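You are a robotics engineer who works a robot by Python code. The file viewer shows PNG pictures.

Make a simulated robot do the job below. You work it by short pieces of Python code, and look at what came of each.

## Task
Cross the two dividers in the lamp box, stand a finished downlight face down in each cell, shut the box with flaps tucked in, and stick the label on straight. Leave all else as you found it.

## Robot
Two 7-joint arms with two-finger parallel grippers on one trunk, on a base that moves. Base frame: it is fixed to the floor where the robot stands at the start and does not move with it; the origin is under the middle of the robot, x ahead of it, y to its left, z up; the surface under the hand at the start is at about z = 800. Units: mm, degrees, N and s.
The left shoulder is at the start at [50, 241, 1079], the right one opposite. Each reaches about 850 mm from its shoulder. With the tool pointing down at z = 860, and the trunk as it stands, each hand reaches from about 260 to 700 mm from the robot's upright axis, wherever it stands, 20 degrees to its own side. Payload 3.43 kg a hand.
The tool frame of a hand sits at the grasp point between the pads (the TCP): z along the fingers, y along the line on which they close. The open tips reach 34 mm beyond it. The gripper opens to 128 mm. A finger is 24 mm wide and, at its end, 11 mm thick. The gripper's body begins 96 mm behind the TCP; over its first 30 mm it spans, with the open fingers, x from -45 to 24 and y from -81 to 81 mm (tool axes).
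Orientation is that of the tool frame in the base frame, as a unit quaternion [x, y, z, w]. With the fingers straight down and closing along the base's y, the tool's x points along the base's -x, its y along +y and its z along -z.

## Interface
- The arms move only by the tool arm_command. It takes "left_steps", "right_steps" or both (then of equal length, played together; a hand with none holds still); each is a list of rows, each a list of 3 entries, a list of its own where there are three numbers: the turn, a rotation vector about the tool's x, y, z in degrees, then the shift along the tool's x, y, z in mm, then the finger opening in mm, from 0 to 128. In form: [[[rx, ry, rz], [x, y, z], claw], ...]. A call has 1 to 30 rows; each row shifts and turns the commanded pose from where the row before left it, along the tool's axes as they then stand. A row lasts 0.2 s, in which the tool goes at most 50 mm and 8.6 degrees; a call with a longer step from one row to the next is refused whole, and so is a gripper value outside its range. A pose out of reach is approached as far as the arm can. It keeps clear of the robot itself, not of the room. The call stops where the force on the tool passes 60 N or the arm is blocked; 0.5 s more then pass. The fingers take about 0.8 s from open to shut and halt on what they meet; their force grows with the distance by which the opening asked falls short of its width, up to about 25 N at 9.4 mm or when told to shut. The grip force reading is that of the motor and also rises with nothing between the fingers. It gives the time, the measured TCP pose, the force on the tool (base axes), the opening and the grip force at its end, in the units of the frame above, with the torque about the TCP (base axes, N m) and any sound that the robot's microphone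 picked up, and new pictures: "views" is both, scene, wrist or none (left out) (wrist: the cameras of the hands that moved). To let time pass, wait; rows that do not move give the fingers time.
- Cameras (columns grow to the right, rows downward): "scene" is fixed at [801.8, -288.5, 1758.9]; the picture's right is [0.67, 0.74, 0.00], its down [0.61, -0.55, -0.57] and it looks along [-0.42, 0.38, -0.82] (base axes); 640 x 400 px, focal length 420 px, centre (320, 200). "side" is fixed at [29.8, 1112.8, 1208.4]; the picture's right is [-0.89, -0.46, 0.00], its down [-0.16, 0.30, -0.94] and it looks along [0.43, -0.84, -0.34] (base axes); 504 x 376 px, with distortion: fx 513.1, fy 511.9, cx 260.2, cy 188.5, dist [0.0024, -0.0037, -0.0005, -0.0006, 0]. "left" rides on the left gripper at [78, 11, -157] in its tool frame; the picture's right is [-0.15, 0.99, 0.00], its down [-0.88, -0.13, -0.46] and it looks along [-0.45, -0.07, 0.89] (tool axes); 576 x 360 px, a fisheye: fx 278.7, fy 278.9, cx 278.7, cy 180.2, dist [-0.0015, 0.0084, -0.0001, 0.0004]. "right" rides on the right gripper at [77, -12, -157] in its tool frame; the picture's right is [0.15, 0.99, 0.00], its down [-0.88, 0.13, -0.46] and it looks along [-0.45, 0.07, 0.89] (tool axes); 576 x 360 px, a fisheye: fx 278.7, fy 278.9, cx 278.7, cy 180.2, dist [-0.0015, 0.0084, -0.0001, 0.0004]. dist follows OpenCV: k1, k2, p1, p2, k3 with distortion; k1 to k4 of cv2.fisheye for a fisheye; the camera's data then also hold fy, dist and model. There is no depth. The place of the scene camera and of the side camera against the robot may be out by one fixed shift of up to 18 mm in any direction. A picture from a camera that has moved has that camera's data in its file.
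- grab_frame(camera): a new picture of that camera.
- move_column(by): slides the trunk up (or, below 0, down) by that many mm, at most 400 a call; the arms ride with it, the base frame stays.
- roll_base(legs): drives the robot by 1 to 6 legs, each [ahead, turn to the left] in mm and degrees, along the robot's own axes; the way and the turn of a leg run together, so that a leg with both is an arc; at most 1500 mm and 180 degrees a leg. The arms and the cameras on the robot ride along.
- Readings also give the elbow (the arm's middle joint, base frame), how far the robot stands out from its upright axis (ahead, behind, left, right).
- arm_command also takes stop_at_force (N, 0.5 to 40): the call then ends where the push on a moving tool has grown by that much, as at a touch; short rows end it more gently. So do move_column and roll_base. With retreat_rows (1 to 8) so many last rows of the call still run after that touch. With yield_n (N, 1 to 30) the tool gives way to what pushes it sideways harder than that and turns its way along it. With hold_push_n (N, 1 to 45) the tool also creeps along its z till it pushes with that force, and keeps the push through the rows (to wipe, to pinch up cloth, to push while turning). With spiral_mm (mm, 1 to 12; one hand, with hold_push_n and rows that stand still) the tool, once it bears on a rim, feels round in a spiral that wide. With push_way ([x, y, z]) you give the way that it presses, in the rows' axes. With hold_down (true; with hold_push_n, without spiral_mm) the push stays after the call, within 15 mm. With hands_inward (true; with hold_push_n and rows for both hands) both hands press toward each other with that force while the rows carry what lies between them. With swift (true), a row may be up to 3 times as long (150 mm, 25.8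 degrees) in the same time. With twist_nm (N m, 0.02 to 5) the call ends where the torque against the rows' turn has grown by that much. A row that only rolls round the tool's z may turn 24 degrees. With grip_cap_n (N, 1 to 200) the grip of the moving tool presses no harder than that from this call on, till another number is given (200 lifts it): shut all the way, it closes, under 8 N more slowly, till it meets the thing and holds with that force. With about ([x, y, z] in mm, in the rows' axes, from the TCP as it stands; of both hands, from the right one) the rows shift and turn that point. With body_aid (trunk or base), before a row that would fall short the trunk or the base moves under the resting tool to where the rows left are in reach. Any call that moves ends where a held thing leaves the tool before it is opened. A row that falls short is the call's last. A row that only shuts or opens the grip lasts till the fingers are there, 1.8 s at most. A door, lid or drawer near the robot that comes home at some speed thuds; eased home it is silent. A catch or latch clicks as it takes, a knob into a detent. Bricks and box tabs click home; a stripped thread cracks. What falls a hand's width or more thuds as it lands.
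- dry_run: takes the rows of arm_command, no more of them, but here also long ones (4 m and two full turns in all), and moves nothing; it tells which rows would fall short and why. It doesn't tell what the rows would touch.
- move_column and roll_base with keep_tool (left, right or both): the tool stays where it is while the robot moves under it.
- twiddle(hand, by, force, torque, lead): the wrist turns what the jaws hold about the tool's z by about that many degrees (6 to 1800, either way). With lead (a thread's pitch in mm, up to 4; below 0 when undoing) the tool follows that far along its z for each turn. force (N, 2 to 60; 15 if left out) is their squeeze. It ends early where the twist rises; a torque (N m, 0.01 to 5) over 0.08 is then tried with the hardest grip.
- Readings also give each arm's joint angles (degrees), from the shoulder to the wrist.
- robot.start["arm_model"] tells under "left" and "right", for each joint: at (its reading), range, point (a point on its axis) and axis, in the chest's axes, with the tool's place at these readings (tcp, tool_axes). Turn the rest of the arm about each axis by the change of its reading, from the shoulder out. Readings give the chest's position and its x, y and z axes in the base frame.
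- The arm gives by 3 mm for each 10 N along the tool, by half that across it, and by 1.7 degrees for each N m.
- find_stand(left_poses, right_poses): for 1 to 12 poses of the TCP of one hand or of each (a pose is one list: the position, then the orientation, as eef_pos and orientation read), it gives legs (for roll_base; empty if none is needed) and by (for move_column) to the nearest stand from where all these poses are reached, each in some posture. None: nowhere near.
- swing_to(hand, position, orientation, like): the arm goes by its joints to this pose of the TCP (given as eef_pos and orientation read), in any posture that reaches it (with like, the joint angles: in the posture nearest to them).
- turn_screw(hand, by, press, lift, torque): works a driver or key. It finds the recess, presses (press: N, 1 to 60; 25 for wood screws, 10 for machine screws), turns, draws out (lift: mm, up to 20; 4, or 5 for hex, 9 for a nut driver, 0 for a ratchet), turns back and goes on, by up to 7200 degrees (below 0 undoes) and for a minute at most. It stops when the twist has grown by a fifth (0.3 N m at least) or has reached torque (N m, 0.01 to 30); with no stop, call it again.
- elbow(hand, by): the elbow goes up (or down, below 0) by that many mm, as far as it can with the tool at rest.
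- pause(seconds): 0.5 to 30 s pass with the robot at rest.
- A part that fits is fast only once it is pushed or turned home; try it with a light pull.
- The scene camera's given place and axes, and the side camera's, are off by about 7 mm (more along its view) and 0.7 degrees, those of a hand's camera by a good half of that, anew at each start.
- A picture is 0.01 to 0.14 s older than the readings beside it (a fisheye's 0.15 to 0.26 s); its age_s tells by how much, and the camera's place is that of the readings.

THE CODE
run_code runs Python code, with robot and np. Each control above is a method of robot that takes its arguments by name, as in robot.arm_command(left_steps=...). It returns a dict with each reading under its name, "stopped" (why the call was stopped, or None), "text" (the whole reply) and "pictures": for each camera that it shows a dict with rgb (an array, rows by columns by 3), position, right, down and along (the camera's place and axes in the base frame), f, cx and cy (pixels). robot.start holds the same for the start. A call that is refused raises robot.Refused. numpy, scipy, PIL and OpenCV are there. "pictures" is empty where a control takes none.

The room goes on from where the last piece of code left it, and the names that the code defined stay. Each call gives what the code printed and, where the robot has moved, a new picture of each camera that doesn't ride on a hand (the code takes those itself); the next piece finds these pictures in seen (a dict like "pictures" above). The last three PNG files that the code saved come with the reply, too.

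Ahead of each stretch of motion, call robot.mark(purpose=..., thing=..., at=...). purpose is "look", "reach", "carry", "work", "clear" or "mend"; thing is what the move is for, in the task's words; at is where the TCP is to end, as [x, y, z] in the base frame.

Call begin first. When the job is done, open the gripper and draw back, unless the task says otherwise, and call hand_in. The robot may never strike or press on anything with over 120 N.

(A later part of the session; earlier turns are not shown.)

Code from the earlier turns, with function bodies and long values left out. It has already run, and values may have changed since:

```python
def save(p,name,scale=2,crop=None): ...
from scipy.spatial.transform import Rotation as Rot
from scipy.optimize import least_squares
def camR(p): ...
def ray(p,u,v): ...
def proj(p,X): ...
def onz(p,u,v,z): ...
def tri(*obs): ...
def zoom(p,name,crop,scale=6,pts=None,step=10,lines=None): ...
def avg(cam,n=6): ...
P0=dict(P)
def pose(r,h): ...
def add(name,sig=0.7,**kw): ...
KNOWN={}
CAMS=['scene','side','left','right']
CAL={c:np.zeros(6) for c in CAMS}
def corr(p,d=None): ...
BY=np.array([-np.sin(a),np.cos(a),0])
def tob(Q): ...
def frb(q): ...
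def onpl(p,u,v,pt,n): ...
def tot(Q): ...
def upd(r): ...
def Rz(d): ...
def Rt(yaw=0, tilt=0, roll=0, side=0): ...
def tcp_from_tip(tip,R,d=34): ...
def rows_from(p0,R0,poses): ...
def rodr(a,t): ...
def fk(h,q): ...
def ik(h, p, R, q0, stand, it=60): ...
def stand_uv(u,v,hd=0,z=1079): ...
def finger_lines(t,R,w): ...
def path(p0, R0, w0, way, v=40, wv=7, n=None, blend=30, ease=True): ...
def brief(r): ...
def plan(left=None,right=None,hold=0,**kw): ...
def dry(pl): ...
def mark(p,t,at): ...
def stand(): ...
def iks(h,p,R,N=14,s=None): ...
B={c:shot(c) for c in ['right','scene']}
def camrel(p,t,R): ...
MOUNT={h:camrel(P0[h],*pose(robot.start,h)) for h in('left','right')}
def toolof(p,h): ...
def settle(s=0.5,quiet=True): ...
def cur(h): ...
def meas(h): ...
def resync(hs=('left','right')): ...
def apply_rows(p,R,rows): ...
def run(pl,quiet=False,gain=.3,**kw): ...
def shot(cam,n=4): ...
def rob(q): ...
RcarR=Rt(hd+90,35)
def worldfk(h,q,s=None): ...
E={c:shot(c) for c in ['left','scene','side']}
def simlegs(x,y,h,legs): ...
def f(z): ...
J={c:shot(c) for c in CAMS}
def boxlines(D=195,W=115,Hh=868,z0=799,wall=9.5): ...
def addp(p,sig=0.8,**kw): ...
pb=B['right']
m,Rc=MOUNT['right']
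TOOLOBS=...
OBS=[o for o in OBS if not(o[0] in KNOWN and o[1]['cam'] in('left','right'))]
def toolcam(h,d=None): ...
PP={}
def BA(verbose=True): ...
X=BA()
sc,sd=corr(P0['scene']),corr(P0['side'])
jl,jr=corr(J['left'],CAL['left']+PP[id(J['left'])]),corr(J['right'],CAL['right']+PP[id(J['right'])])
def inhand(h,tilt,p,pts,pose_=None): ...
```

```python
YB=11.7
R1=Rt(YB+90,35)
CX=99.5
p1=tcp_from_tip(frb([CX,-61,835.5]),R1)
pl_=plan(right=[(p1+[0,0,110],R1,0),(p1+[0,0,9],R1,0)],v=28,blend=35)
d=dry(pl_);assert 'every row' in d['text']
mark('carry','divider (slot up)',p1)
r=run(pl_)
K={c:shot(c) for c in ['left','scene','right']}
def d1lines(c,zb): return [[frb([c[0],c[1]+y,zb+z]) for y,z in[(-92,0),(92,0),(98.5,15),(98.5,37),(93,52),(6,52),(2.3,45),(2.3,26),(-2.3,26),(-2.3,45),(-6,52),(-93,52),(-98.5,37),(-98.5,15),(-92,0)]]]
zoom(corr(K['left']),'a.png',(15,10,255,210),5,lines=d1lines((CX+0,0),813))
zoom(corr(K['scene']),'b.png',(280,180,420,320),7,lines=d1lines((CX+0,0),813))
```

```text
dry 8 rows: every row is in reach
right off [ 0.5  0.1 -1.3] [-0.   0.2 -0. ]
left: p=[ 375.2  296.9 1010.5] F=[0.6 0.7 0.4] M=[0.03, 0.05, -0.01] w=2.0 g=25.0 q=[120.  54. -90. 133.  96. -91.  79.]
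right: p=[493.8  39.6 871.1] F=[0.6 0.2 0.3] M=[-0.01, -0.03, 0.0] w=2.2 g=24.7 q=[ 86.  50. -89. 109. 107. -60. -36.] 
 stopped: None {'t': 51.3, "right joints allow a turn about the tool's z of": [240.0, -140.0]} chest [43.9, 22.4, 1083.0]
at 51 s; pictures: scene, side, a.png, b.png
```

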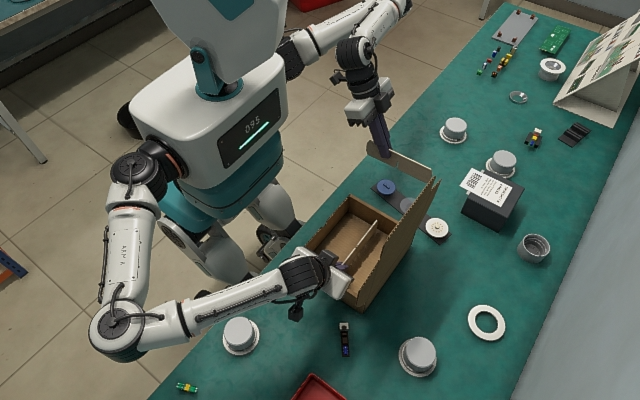

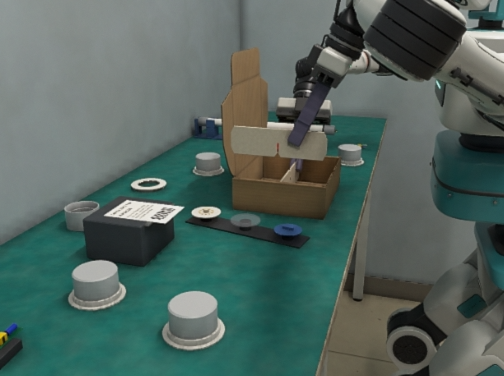

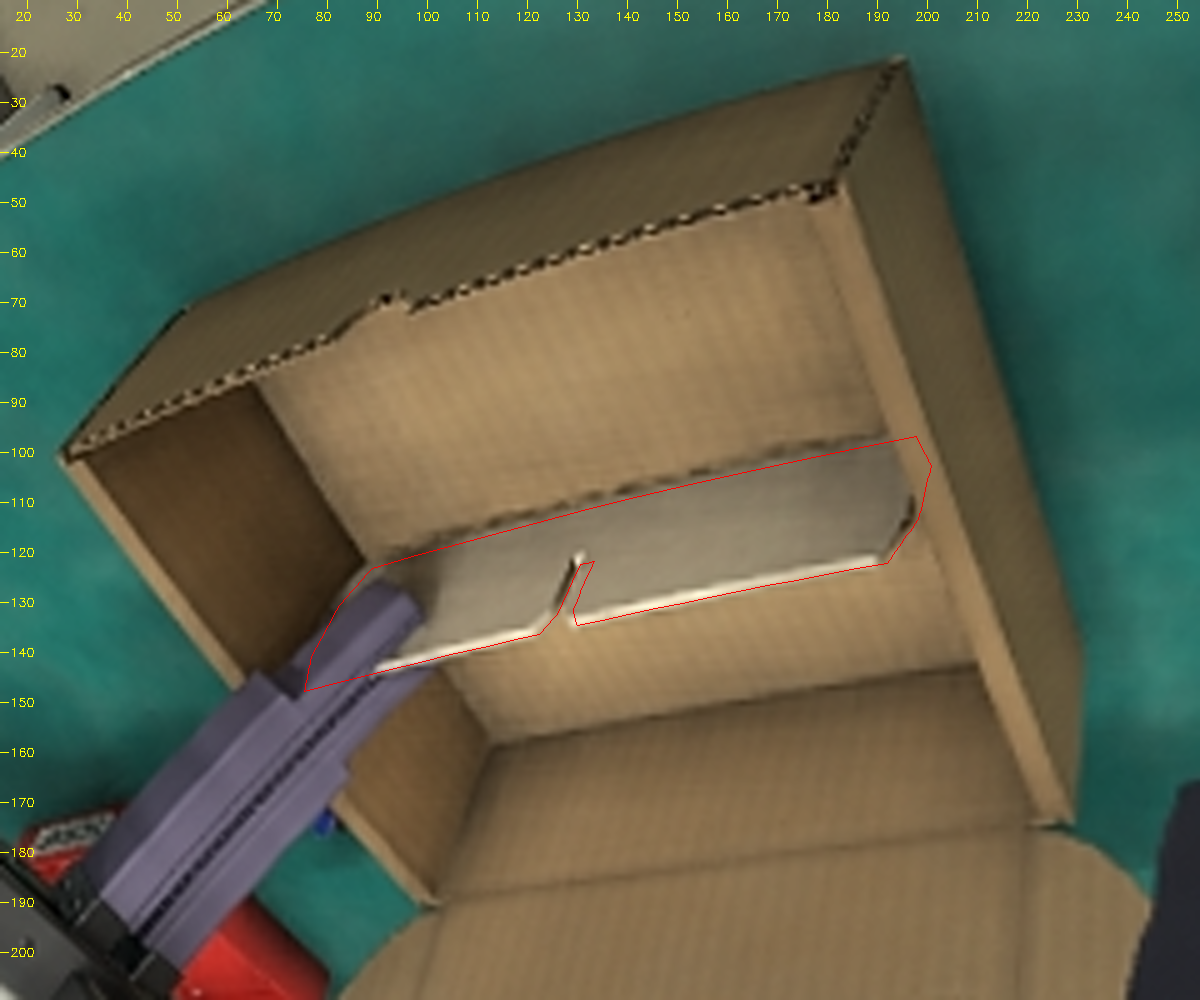

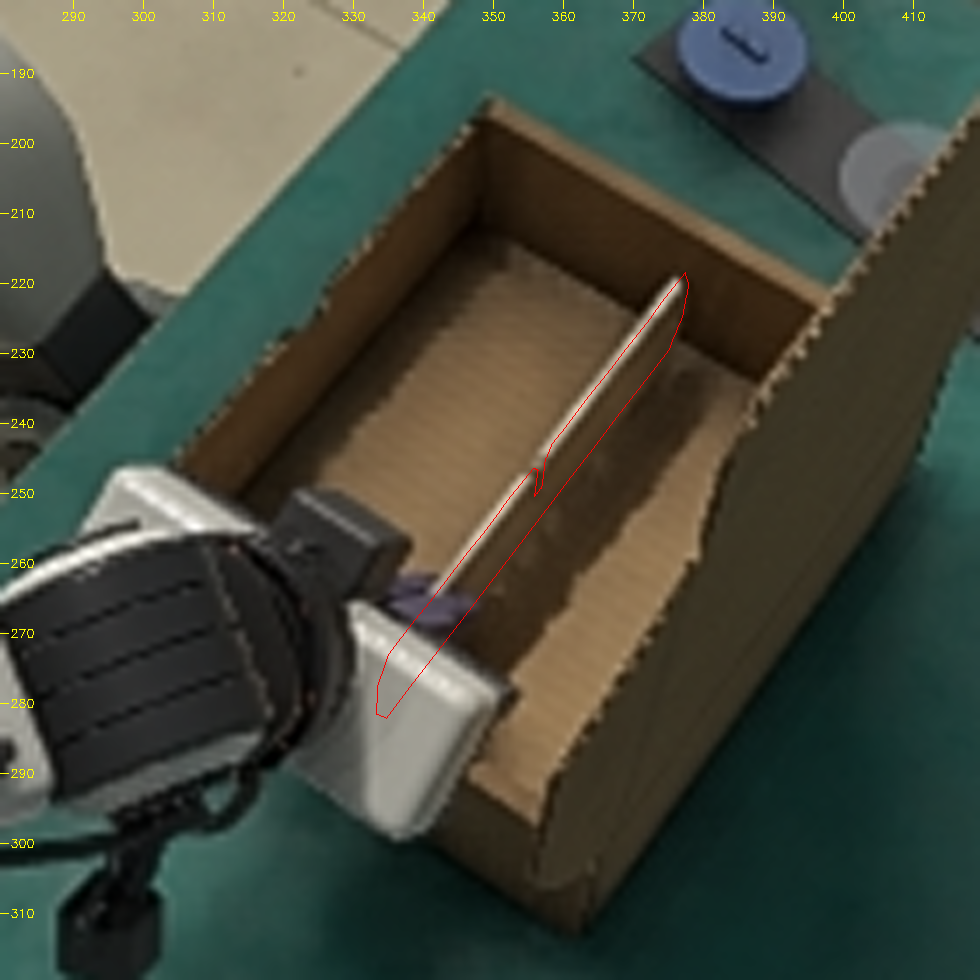

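```python
t,R=cur('right')
pl_=plan(right=[(t+1.0*BY+[0,0,-11],R,0)],n=5,ease=False)
r=run(pl_,stop_at_force=2.5)
print(tob(cur('right')[0]+R.apply([0,0,34])))
```

```text
right off [ 1.2 -0.7 -0.4] [-0.  -0.1 -0.1]
left: p=[ 375.2  296.9 1010.4] F=[-0.2 -0.6 -1. ] M=[-0.02, -0.02, 0.0] w=2.0 g=25.2 q=[120.  54. -90. 133.  96. -91.  79.]
right: p=[494.5  39.8 860.6] F=[ 0.5 -0.1  1. ] M=[0.04, 0.0, 0.0] w=2.2 g=25.0 q=[ 85.  50. -89. 108. 106. -58. -36.] 
 stopped: None {'t': 52.6, "right joints allow a turn about the tool's z of": [240.0, -130.0]} chest [43.9, 22.4, 1083.0]
[100.  -60.3 833. ]
at 53 s; pictures: scene, side
```

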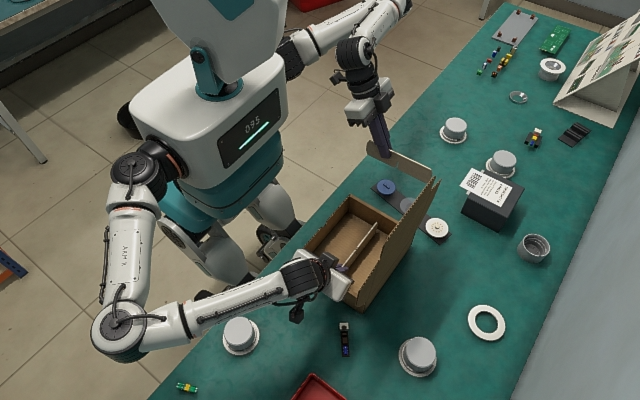

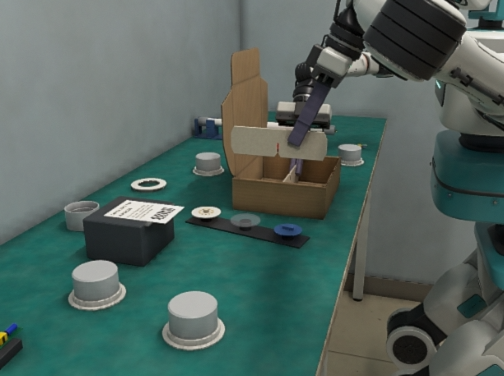

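```python
R2=Rt(YB,25)
def p2(zb,dx=0,dy=0): return tcp_from_tip(frb([CX-29.7+dx,dy,zb+31]),R2)
pl_=plan(left=[(p2(915),R2,0),(p2(863),R2,0)],v=30,blend=30,hold=2)
d=dry(pl_);assert 'every row' in d['text']
mark('carry','divider (slot down)',p2(803))
r=run(pl_)
K={c:shot(c) for c in CAMS}
def d2lines(c,zb): return [[frb([c[0]+y,c[1],zb+52-z]) for y,z in[(-83,0),(83,0),(89,15),(89,37),(83,52),(6,52),(2.3,45),(2.3,26),(-2.3,26),(-2.3,45),(-6,52),(-83,52),(-89,37),(-89,15),(-83,0)]]]
LL=d1lines((CX,0),803)+d2lines((CX,0),863)
zoom(corr(K['left']),'a.png',(200,50,370,220),6,lines=LL)
zoom(corr(K['right']),'b.png',(200,80,370,250),6,lines=LL)
zoom(corr(K['side']),'c.png',(240,110,350,200),10,lines=LL)
```

```text
dry 12 rows: every row is in reach
left off [-0.3  0.2  0.4] [ 0.1 -0.1  0.2]
left: p=[433.6 109.6 925.2] F=[-0.5  0.5  0.2] M=[0.0, -0.01, 0.0] w=2.0 g=24.4 q=[111.  13. -98. 117.  82. -83. 103.]
right: p=[494.3  39.6 860.5] F=[0.4 1.  1.2] M=[0.03, 0.02, 0.0] w=2.2 g=24.4 q=[ 85.  50. -89. 108. 106. -58. -36.] 
 stopped: None {'t': 55.1, "left joints allow a turn about the tool's z of": [270.0, -70.0]} chest [43.9, 22.4, 1083.3]
at 55 s; pictures: scene, side, a.png, b.png, c.png
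```

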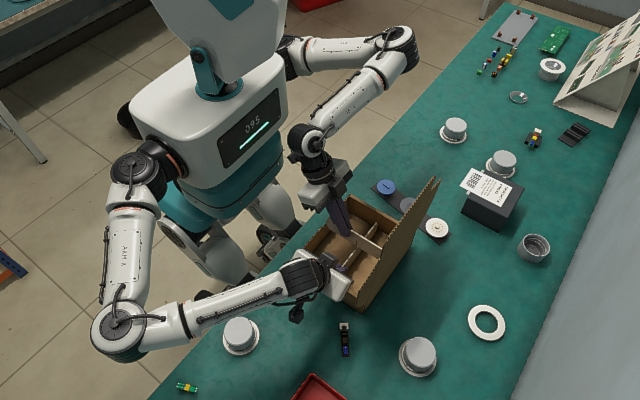

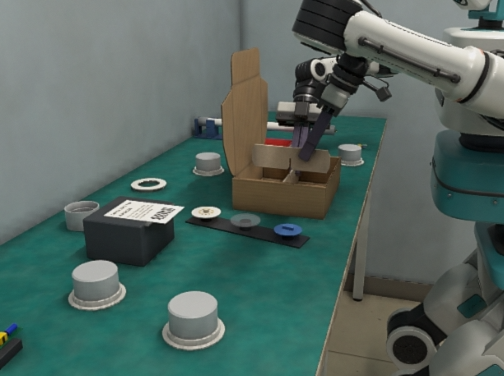

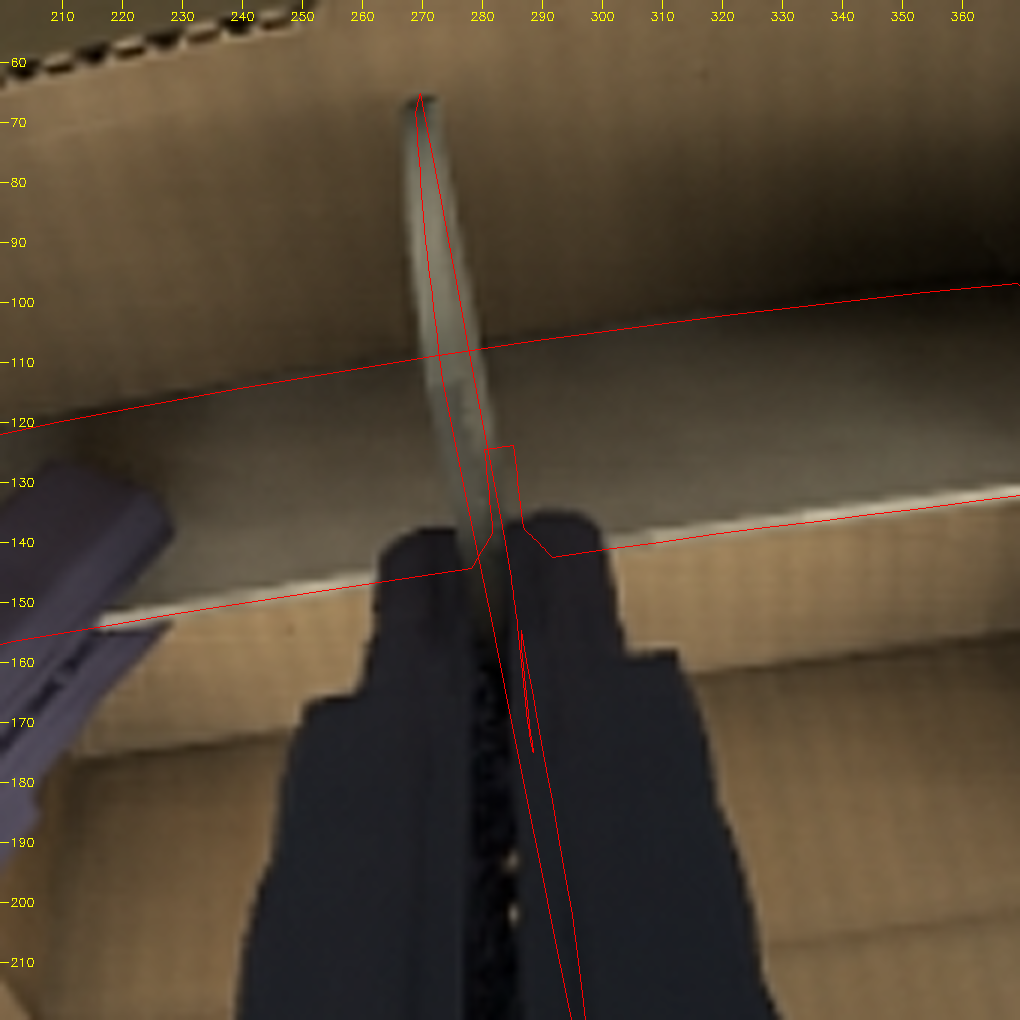

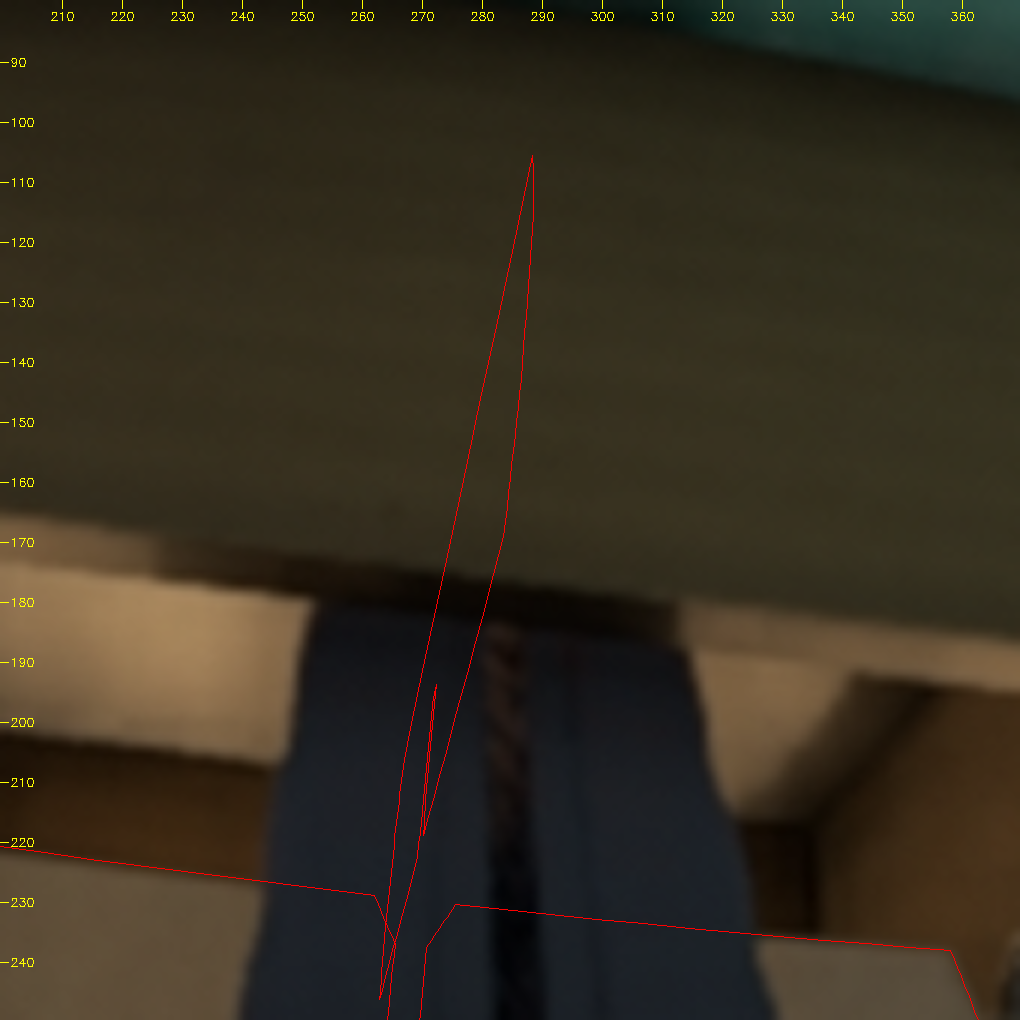

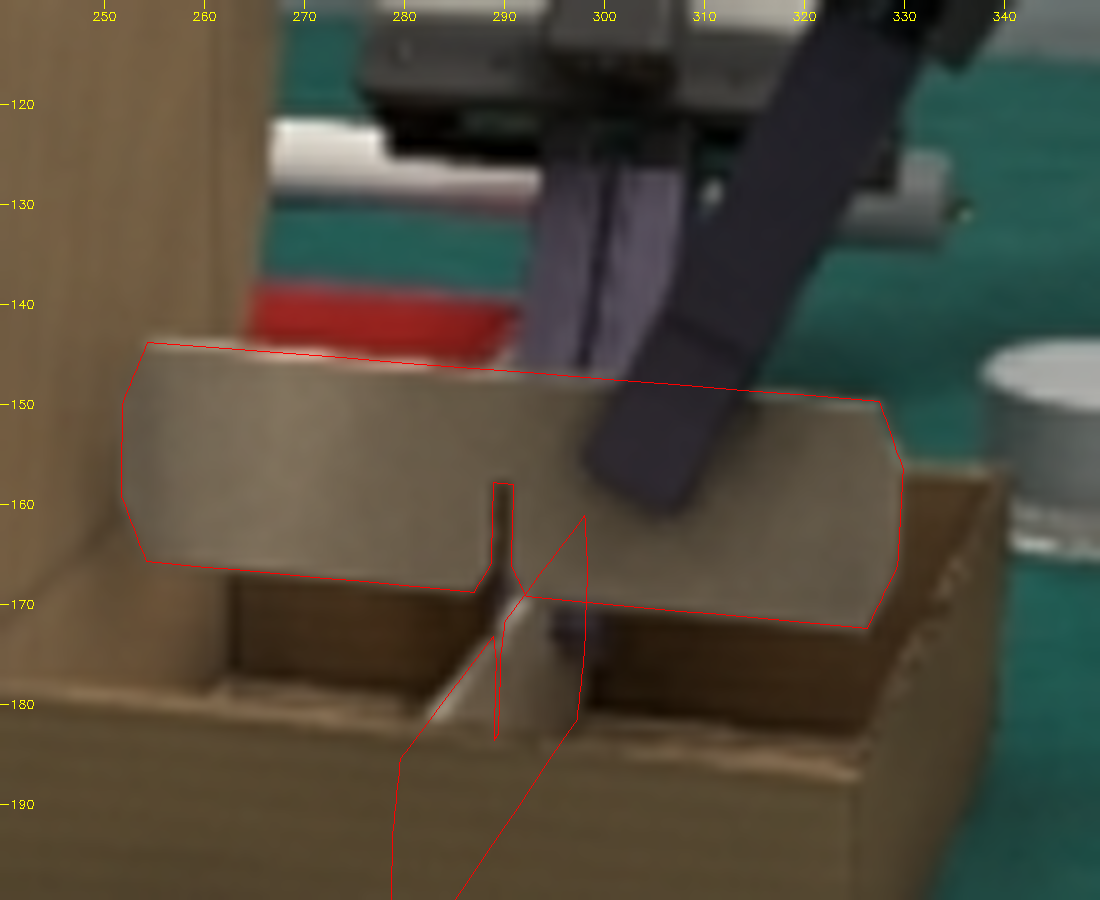

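```python
pl_=plan(left=[(p2(850,-0.8),R2,0),(p2(801,-0.8),R2,0)],n=13,ease=False,blend=0.1)
pl_['right_steps']=[[[0,0,0],[0,0,0],0 if i<4 else 7] for i in range(13)]
mark('work','dividers',p2(803))
r=run(pl_,stop_at_force=4)
print(tob(meas('left')[0]+R2.apply([0,0,34])))
K={c:shot(c) for c in CAMS}
LL=d1lines((CX,0),803)+d2lines((CX,0),803)
zoom(corr(K['left']),'a.png',(120,20,480,260),3,step=20)
zoom(corr(K['scene']),'b.png',(280,180,420,320),7)
zoom(corr(K['side']),'c.png',(240,110,350,200),10,lines=LL)
```

```text
left off [-1.4 -0.6  0.3] [ 0.2 -0.1  0.2]
right off [ 0.4 -0.5 -0.6] [-0.1 -0.1 -0.1]
left: p=[431.7 108.6 863.1] F=[0.2 0.8 1.2] M=[0.02, 0.01, -0.03] w=2.0 g=24.9 q=[ 106.   11. -104.  118.   74.  -80.  108.]
right: p=[494.   39.8 860.3] F=[0.1 0.5 0.2] M=[0.0, 0.0, 0.03] w=7.9 g=0.1 q=[ 85.  50. -89. 109. 106. -58. -36.] 
 stopped: stopped in row 13 (left hand): the force on the tool changed by as much as was asked; the commanded pose now lies on the row's line, as far along as the tool got {'t': 58.5, "left joints allow a turn about the tool's z of": [280.0, -80.0], "right joints allow a turn about the tool's z of": [240.0, -130.0], 'stopped in row 13 (left hand)': "the force on the tool changed by as much as was asked; the commanded pose now lies on the row's line, as far along as the tool got"} chest [43.9, 22.4, 1082.7]
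[ 67.5  -0.4 832.3]
at 59 s; pictures: scene, side, a.png, b.png, c.png
```

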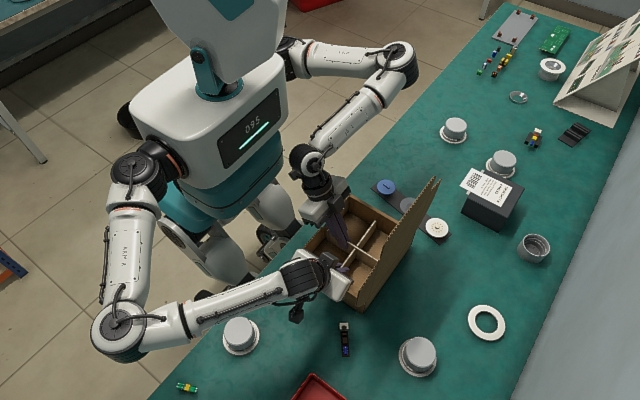

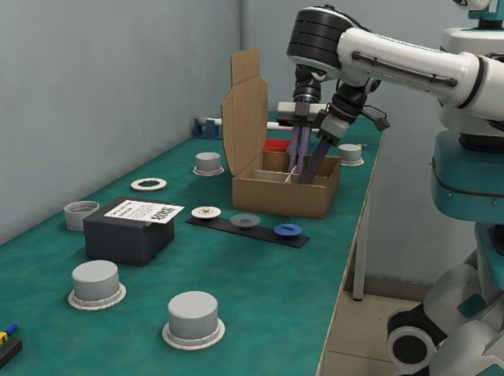

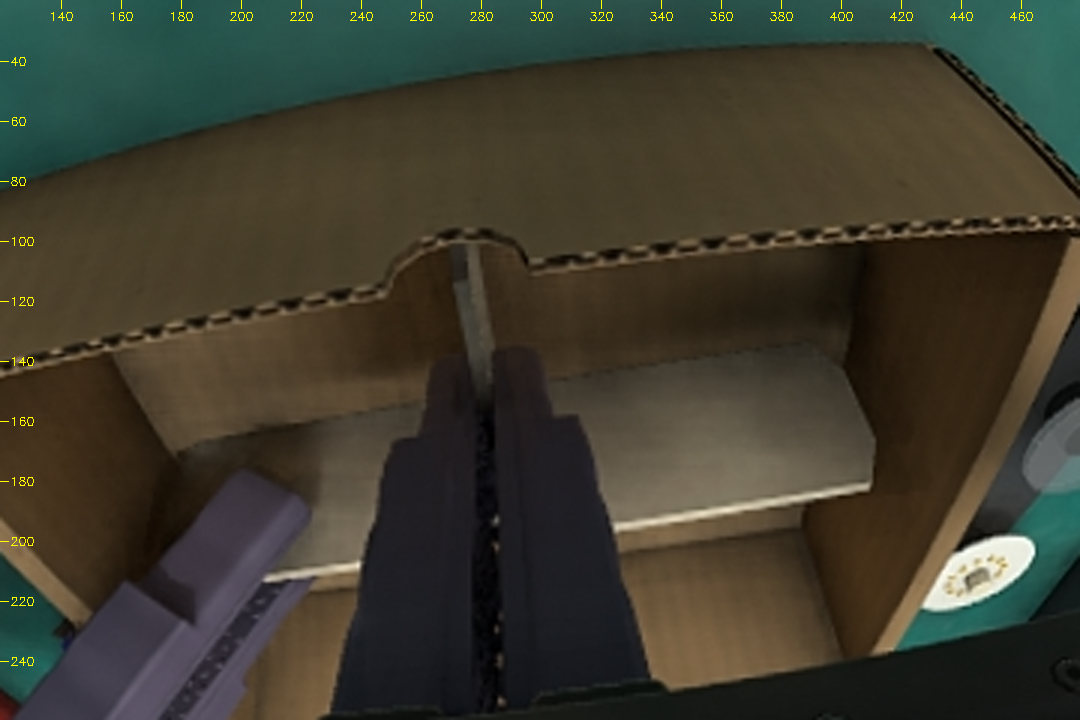

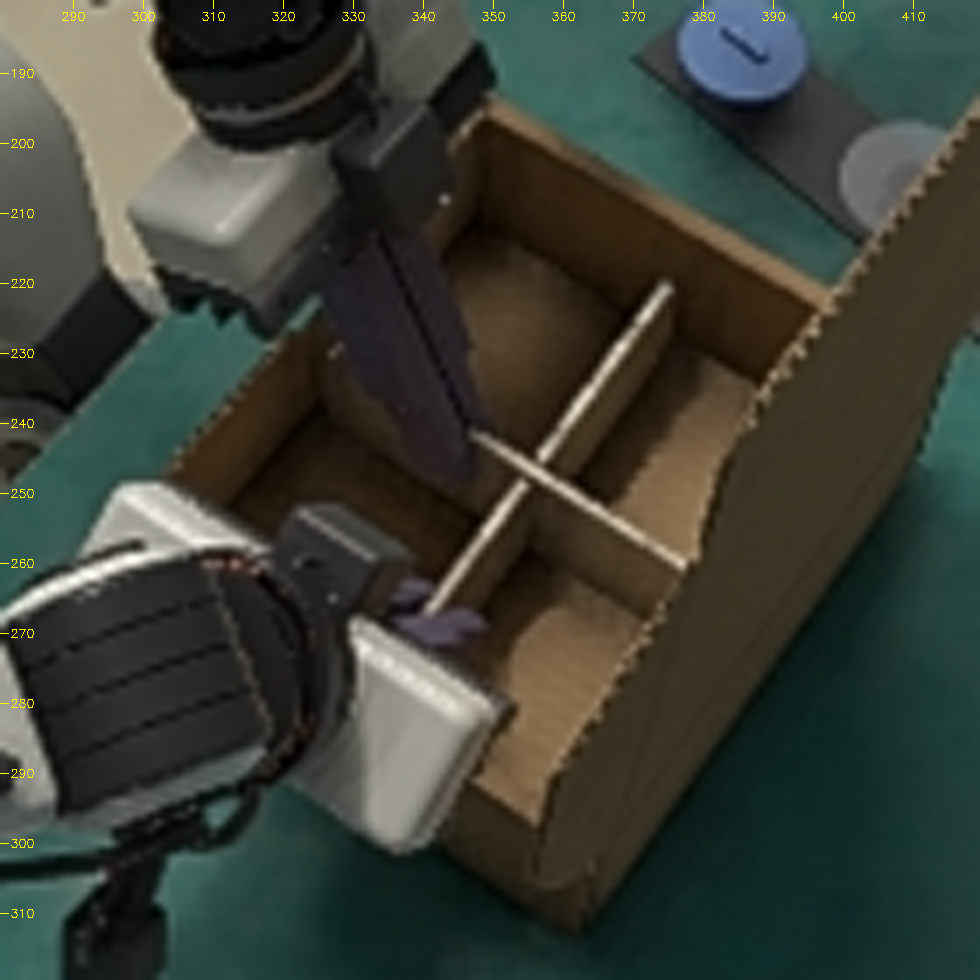

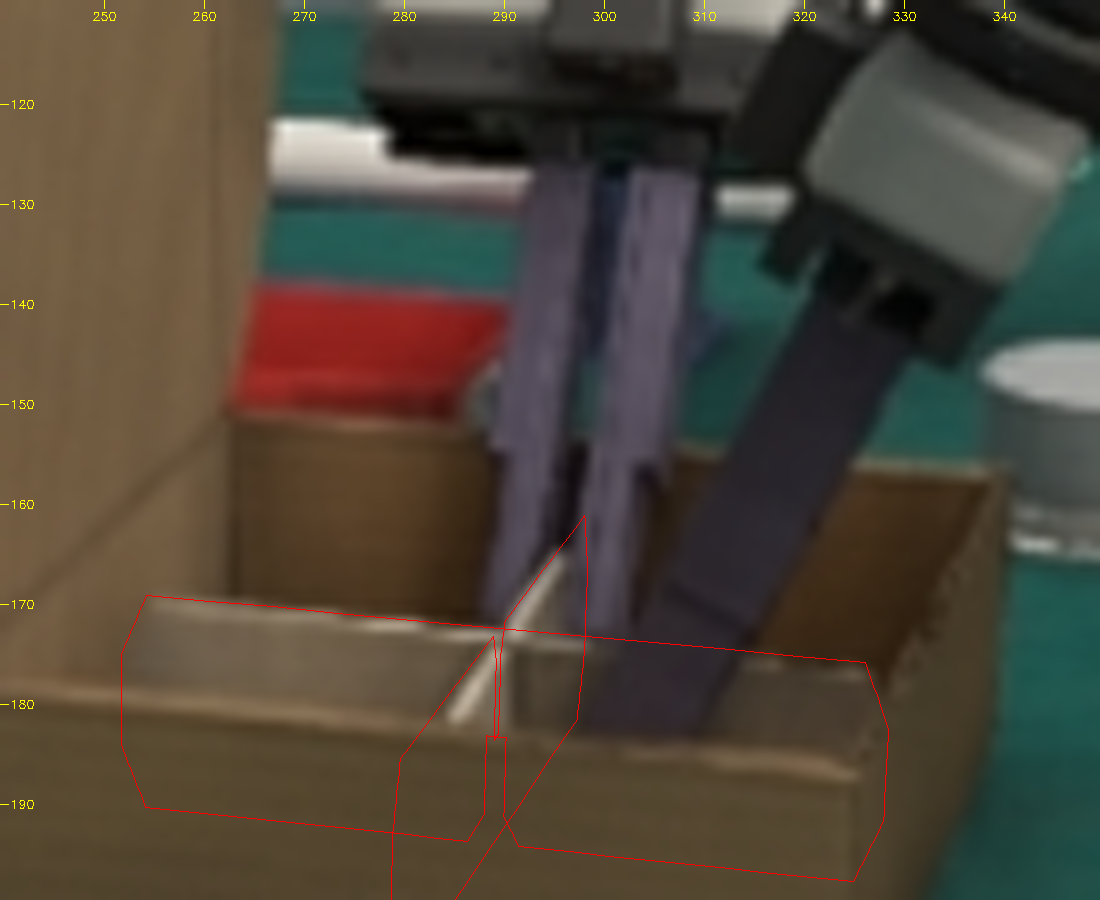

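```python
tc=toolcam('right');tl=toolcam('left')
for p,u,v in[(tc,228,171.7),(tc,237.5,172),(tc,335.5,184.5),(tl,229.5,169.5),(tl,333.5,155.5),(tl,324.5,155.5),(tl,208.5,228),(tl,368,228)]:
    print(onpl(p,u,v,np.array([12.,0,0]),np.array([1.,0,0])))
def circ(c,r,z,n=24): return [[c[0]+r*np.cos(a),c[1]+r*np.sin(a),z] for a in np.linspace(0,2*np.pi,n+1)]
def lamplines(c,zt=839.6,rb=30,rf=38.5): return [circ(c,rb,zt),circ(c,rf,zt-38)]
zoom(corr(P0['left']),'a.png',(365,5,445,85),10,lines=lamplines(X['L1']))
zoom(sd,'b.png',(60,250,235,360),7,lines=lamplines(X['L1'])+lamplines(X['L2']))
zoom(corr(J['right']),'c.png',(10,0,100,60),10,lines=lamplines(X['L4']))
```

```text
[ 12.  -30.9 -11. ]
[ 12.  -25.6  -9.9]
[ 12.   31.3 -10.3]
[ 12.  -29.4  -9.4]
[ 12.   28.6 -10.3]
[12.  23.9 -8.7]
[ 12.  -29.3 -63.3]
[ 12.   29.8 -75.3]
at 59 s; pictures: a.png, b.png, c.png
```

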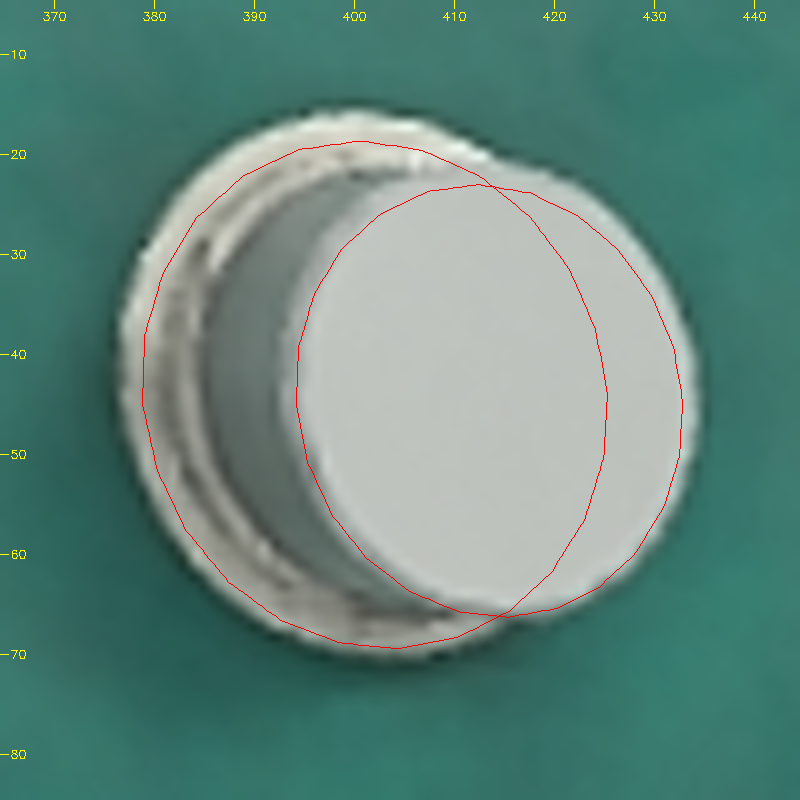

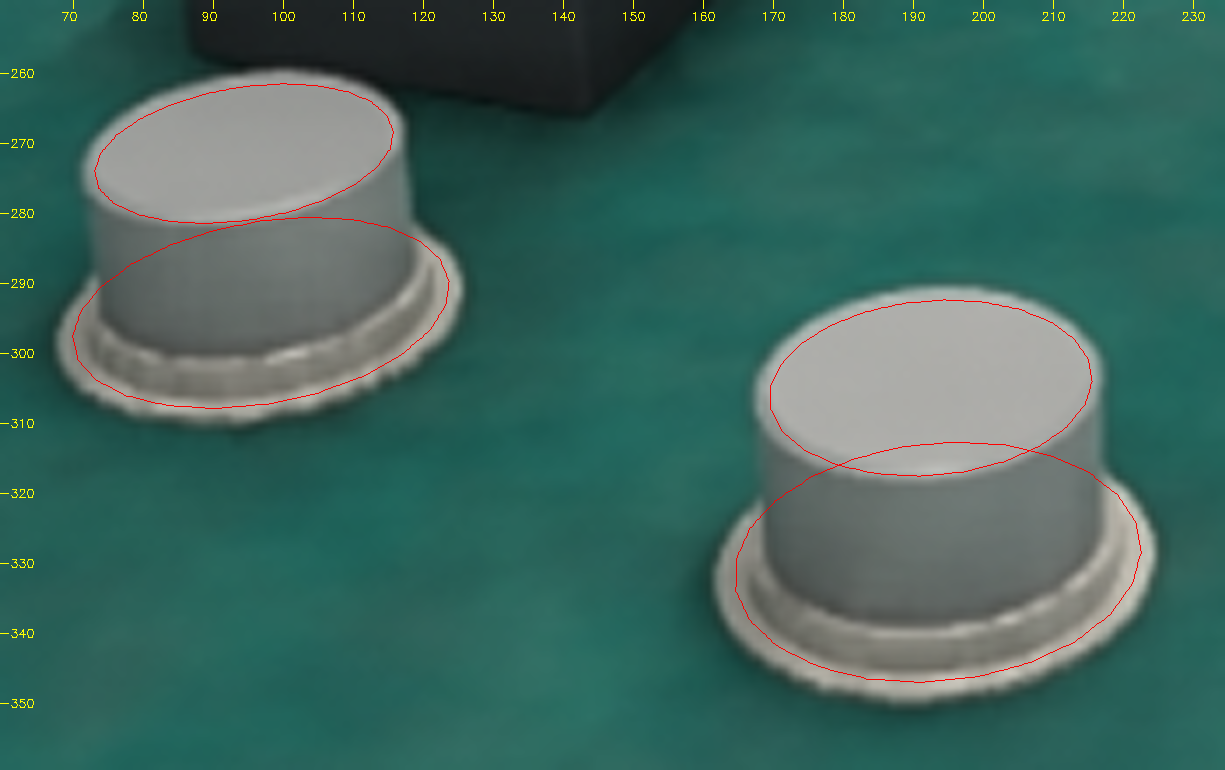

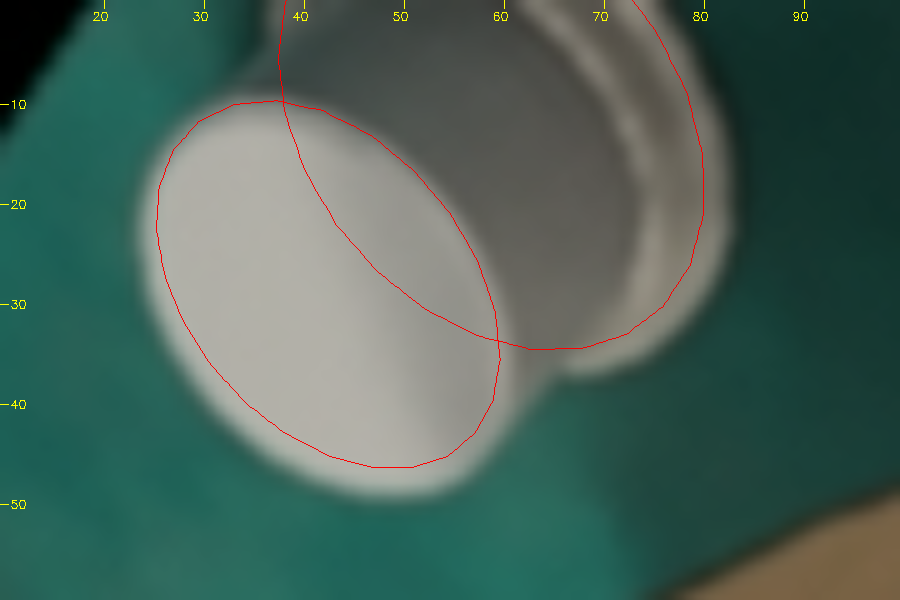

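```python
RV=Rt(YB,0)
tl_,Rl_=cur('left');tr_,Rr_=cur('right')
hL=np.r_[X['L1'][:2],910.];hR=np.r_[X['L3'][:2],910.]
wl=[(tl_+[0,0,6],Rl_,14),(tl_+[0,0,75],Rl_,16),(frb([70,200,975]),Rt(YB,15),60),(frb([100,480,960]),RV,92),(hL,RV,92)]
wr=[(tr_+[0,0,6],Rr_,14),(tr_+[0,0,70]-15*BY,Rr_,16),(frb([50,-220,965]),Rt(YB+55,18),60),(hR+[0,0,25],Rt(YB+8,3),92),(hR,RV,92)]
pl_=plan(left=wl,right=wr,v=42,wv=7.5,blend=35,hold=2)
pl_['left_steps']=[[[0,0,0],[0,0,0],14]]+pl_['left_steps'];pl_['right_steps']=[[[0,0,0],[0,0,0],14]]+pl_['right_steps']
for k in pl_:
    for row in pl_[k][:4]: row[2]=max(row[2],14)
d=dry(pl_);assert 'every row' in d['text']
mark('reach','downlights',hL)
r=run(pl_)
M={c:shot(c) for c in CAMS}
def lamplines(c,zt=839.6,rb=32.5,rf=42): return [circ(c,rb,zt-.7),circ(c,rf,zt-38.5)]
zoom(corr(M['left']),'a.png',(200,50,370,220),5,lines=lamplines(X['L1']))
zoom(corr(M['right']),'b.png',(200,50,370,220),5,lines=lamplines(X['L3']))
zoom(corr(M['scene']),'c.png',(280,180,420,320),7)
```

```text
dry 20 rows: every row is in reach
left off [-2.8 -1.5 -1.9] [-0.1 -0.2 -0.2]
right off [ 0.1 -0.4  1.8] [0.1 0.2 0.1]
left: p=[370.4 648.7 908.1] F=[ 0.1  0.5 -0.6] M=[0.01, -0.01, 0.0] w=91.8 g=0.1 q=[106.  72. -99.  75.  93. -96.   1.]
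right: p=[ 446.1 -215.8  911.8] F=[ 0.3  0.3 -0.7] M=[0.01, 0.02, 0.0] w=91.8 g=0.2 q=[104.  78. -91. 128. 100. -98.  52.] 
 stopped: None {'t': 63.2, "left joints allow a turn about the tool's z of": [170.0, -170.0], "right joints allow a turn about the tool's z of": [120.0, -220.0]} chest [45.2, 22.1, 1082.0]
at 63 s; pictures: scene, side, a.png, b.png, c.png
```

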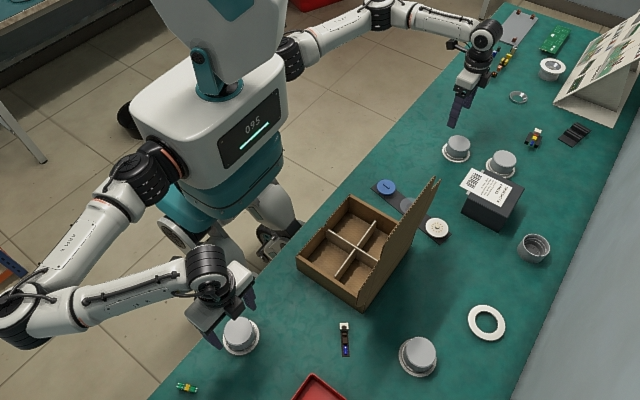

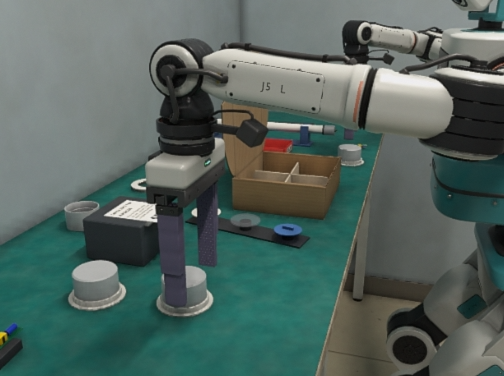

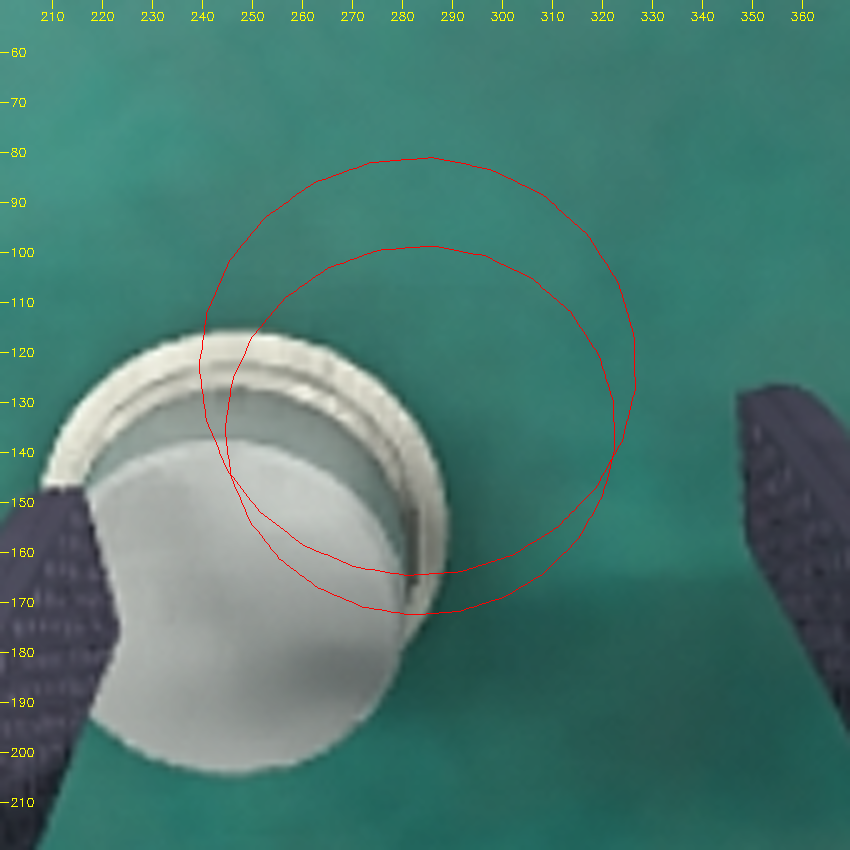

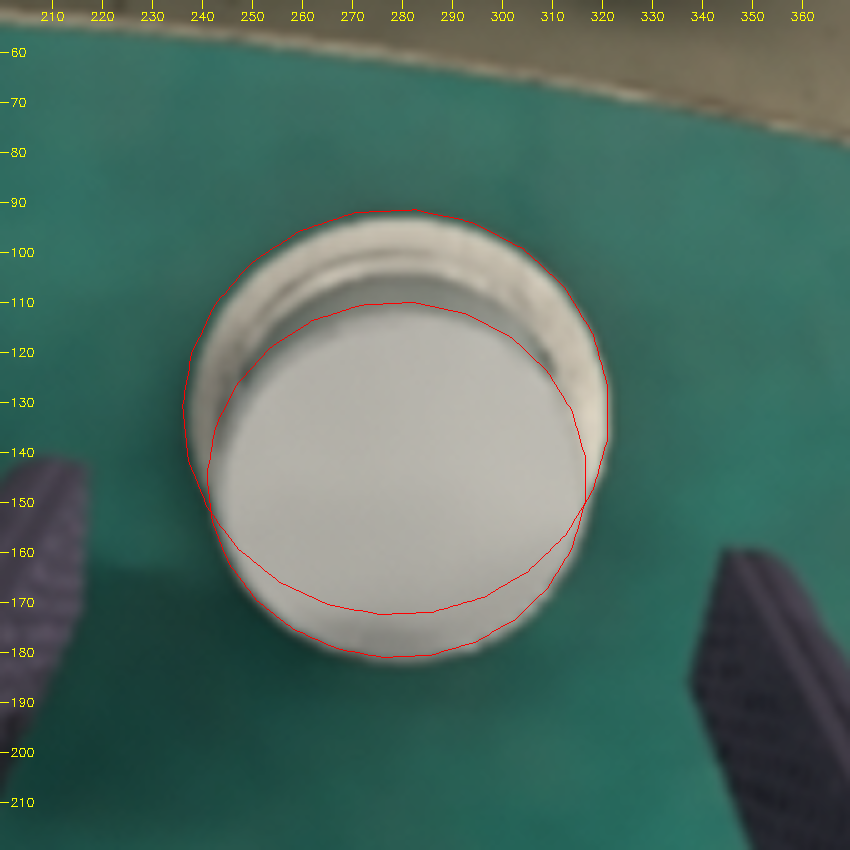

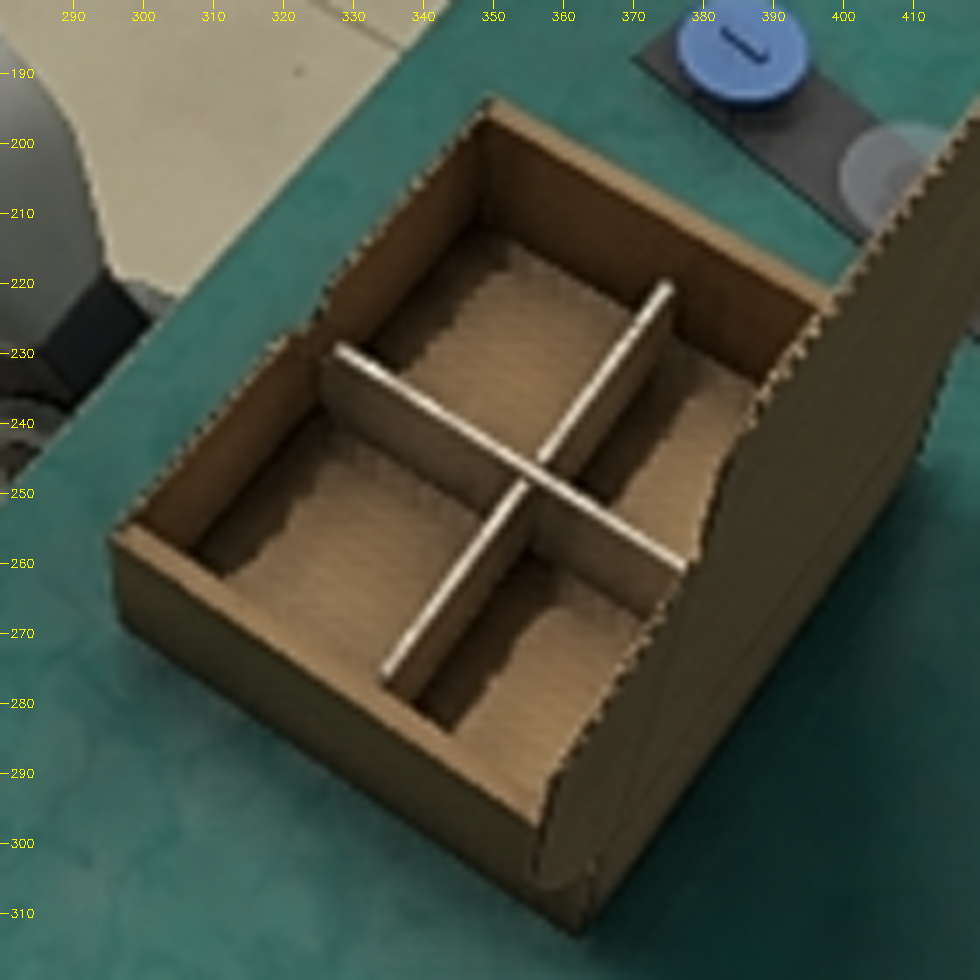

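```python
from scipy.ndimage import map_coordinates, gaussian_filter
from scipy.optimize import minimize
def fitlamp(p,c0,zt=839.3,rb=32.3,rf=41.7,hf=38.5):
    im=np.asarray(p['rgb'],float);g=gaussian_filter(im[...,0],0.6)
    a=np.linspace(0,2*np.pi,90,endpoint=False);U=np.c_[np.cos(a),np.sin(a),0*a]
    def sc_(c):
        tot_=0
        C1=np.r_[c,zt];C2=np.r_[c,zt-hf]
        for Cc,r_,Co,ro in((C1,rb,C2,rf),(C2,rf,C1,rb)):
            Q=Cc+r_*U;o=p['position'];Qo=o+(Q-o)*((Co[2]-o[2])/(Q[:,2]-o[2]))[:,None]
            vis=np.linalg.norm(Qo[:,:2]-Co[:2],axis=1)>ro+2
            i_=proj(p,Cc+(r_-1)*U);o_=proj(p,Cc+(r_+1)*U)
            d=map_coordinates(g,i_.T[::-1],order=1)-map_coordinates(g,o_.T[::-1],order=1)
            tot_+=np.sum(np.maximum(d,0)*vis)
        return -tot_
    best=min(((sc_(np.array(c0[:2])+[i,j]),i,j) for i in range(-8,9,2) for j in range(-8,9,2)))
    s=minimize(sc_,np.array(c0[:2])+best[1:],method='Nelder-Mead',options=dict(initial_simplex=np.array(c0[:2])+best[1:]+np.array([[0,0],[1,0],[0,1]]),xatol=.05))
    return s.x
ml,mr=corr(M['left']),corr(M['right'])
c1=fitlamp(ml,onz(ml,244,171,839.5));c3=fitlamp(mr,X['L3'])
print(c1,c1-X['L1'][:2],c3,c3-X['L3'][:2],'scene',fitlamp(corr(M['scene']),c1))
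for nm,u,v in[('centre',355.7,247.1),('D1 left',375,220.3),('D1 right',334.6,275.8),('D2 near',327.8,229.3),('D2 far vis',377,260.3),('FL',349.5,193.5),('FR',295,256.5)]: print(nm,tob(onz(sc,u,v,853.5 if nm[0]!='F' else 869)))
print(cur('left')[0],meas('left')[0])
zoom(ml,'a.png',(180,70,350,220),5,lines=lamplines(c1))
zoom(mr,'b.png',(200,50,370,220),5,lines=lamplines(c3))
```

```text
[407.8 616.7] [ 34.6 -33.5] [ 447.  -214.3] [1.  1.1] scene [400.5 632.5]
centre [ 97.7  -2.  853.5]
D1 left [ 94.6  91.7 853.5]
D1 right [ 99.9 -94.6 853.5]
D2 near [ 13.   -0.9 853.5]
D2 far vis [158.6  -1.8 853.5]
FL [  0.4 113.8 869. ]
FR [  -0.5 -115.5  869. ]
[372.4 649.8 909.4] [370.4 648.7 908.1]
at 63 s; pictures: a.png, b.png
```

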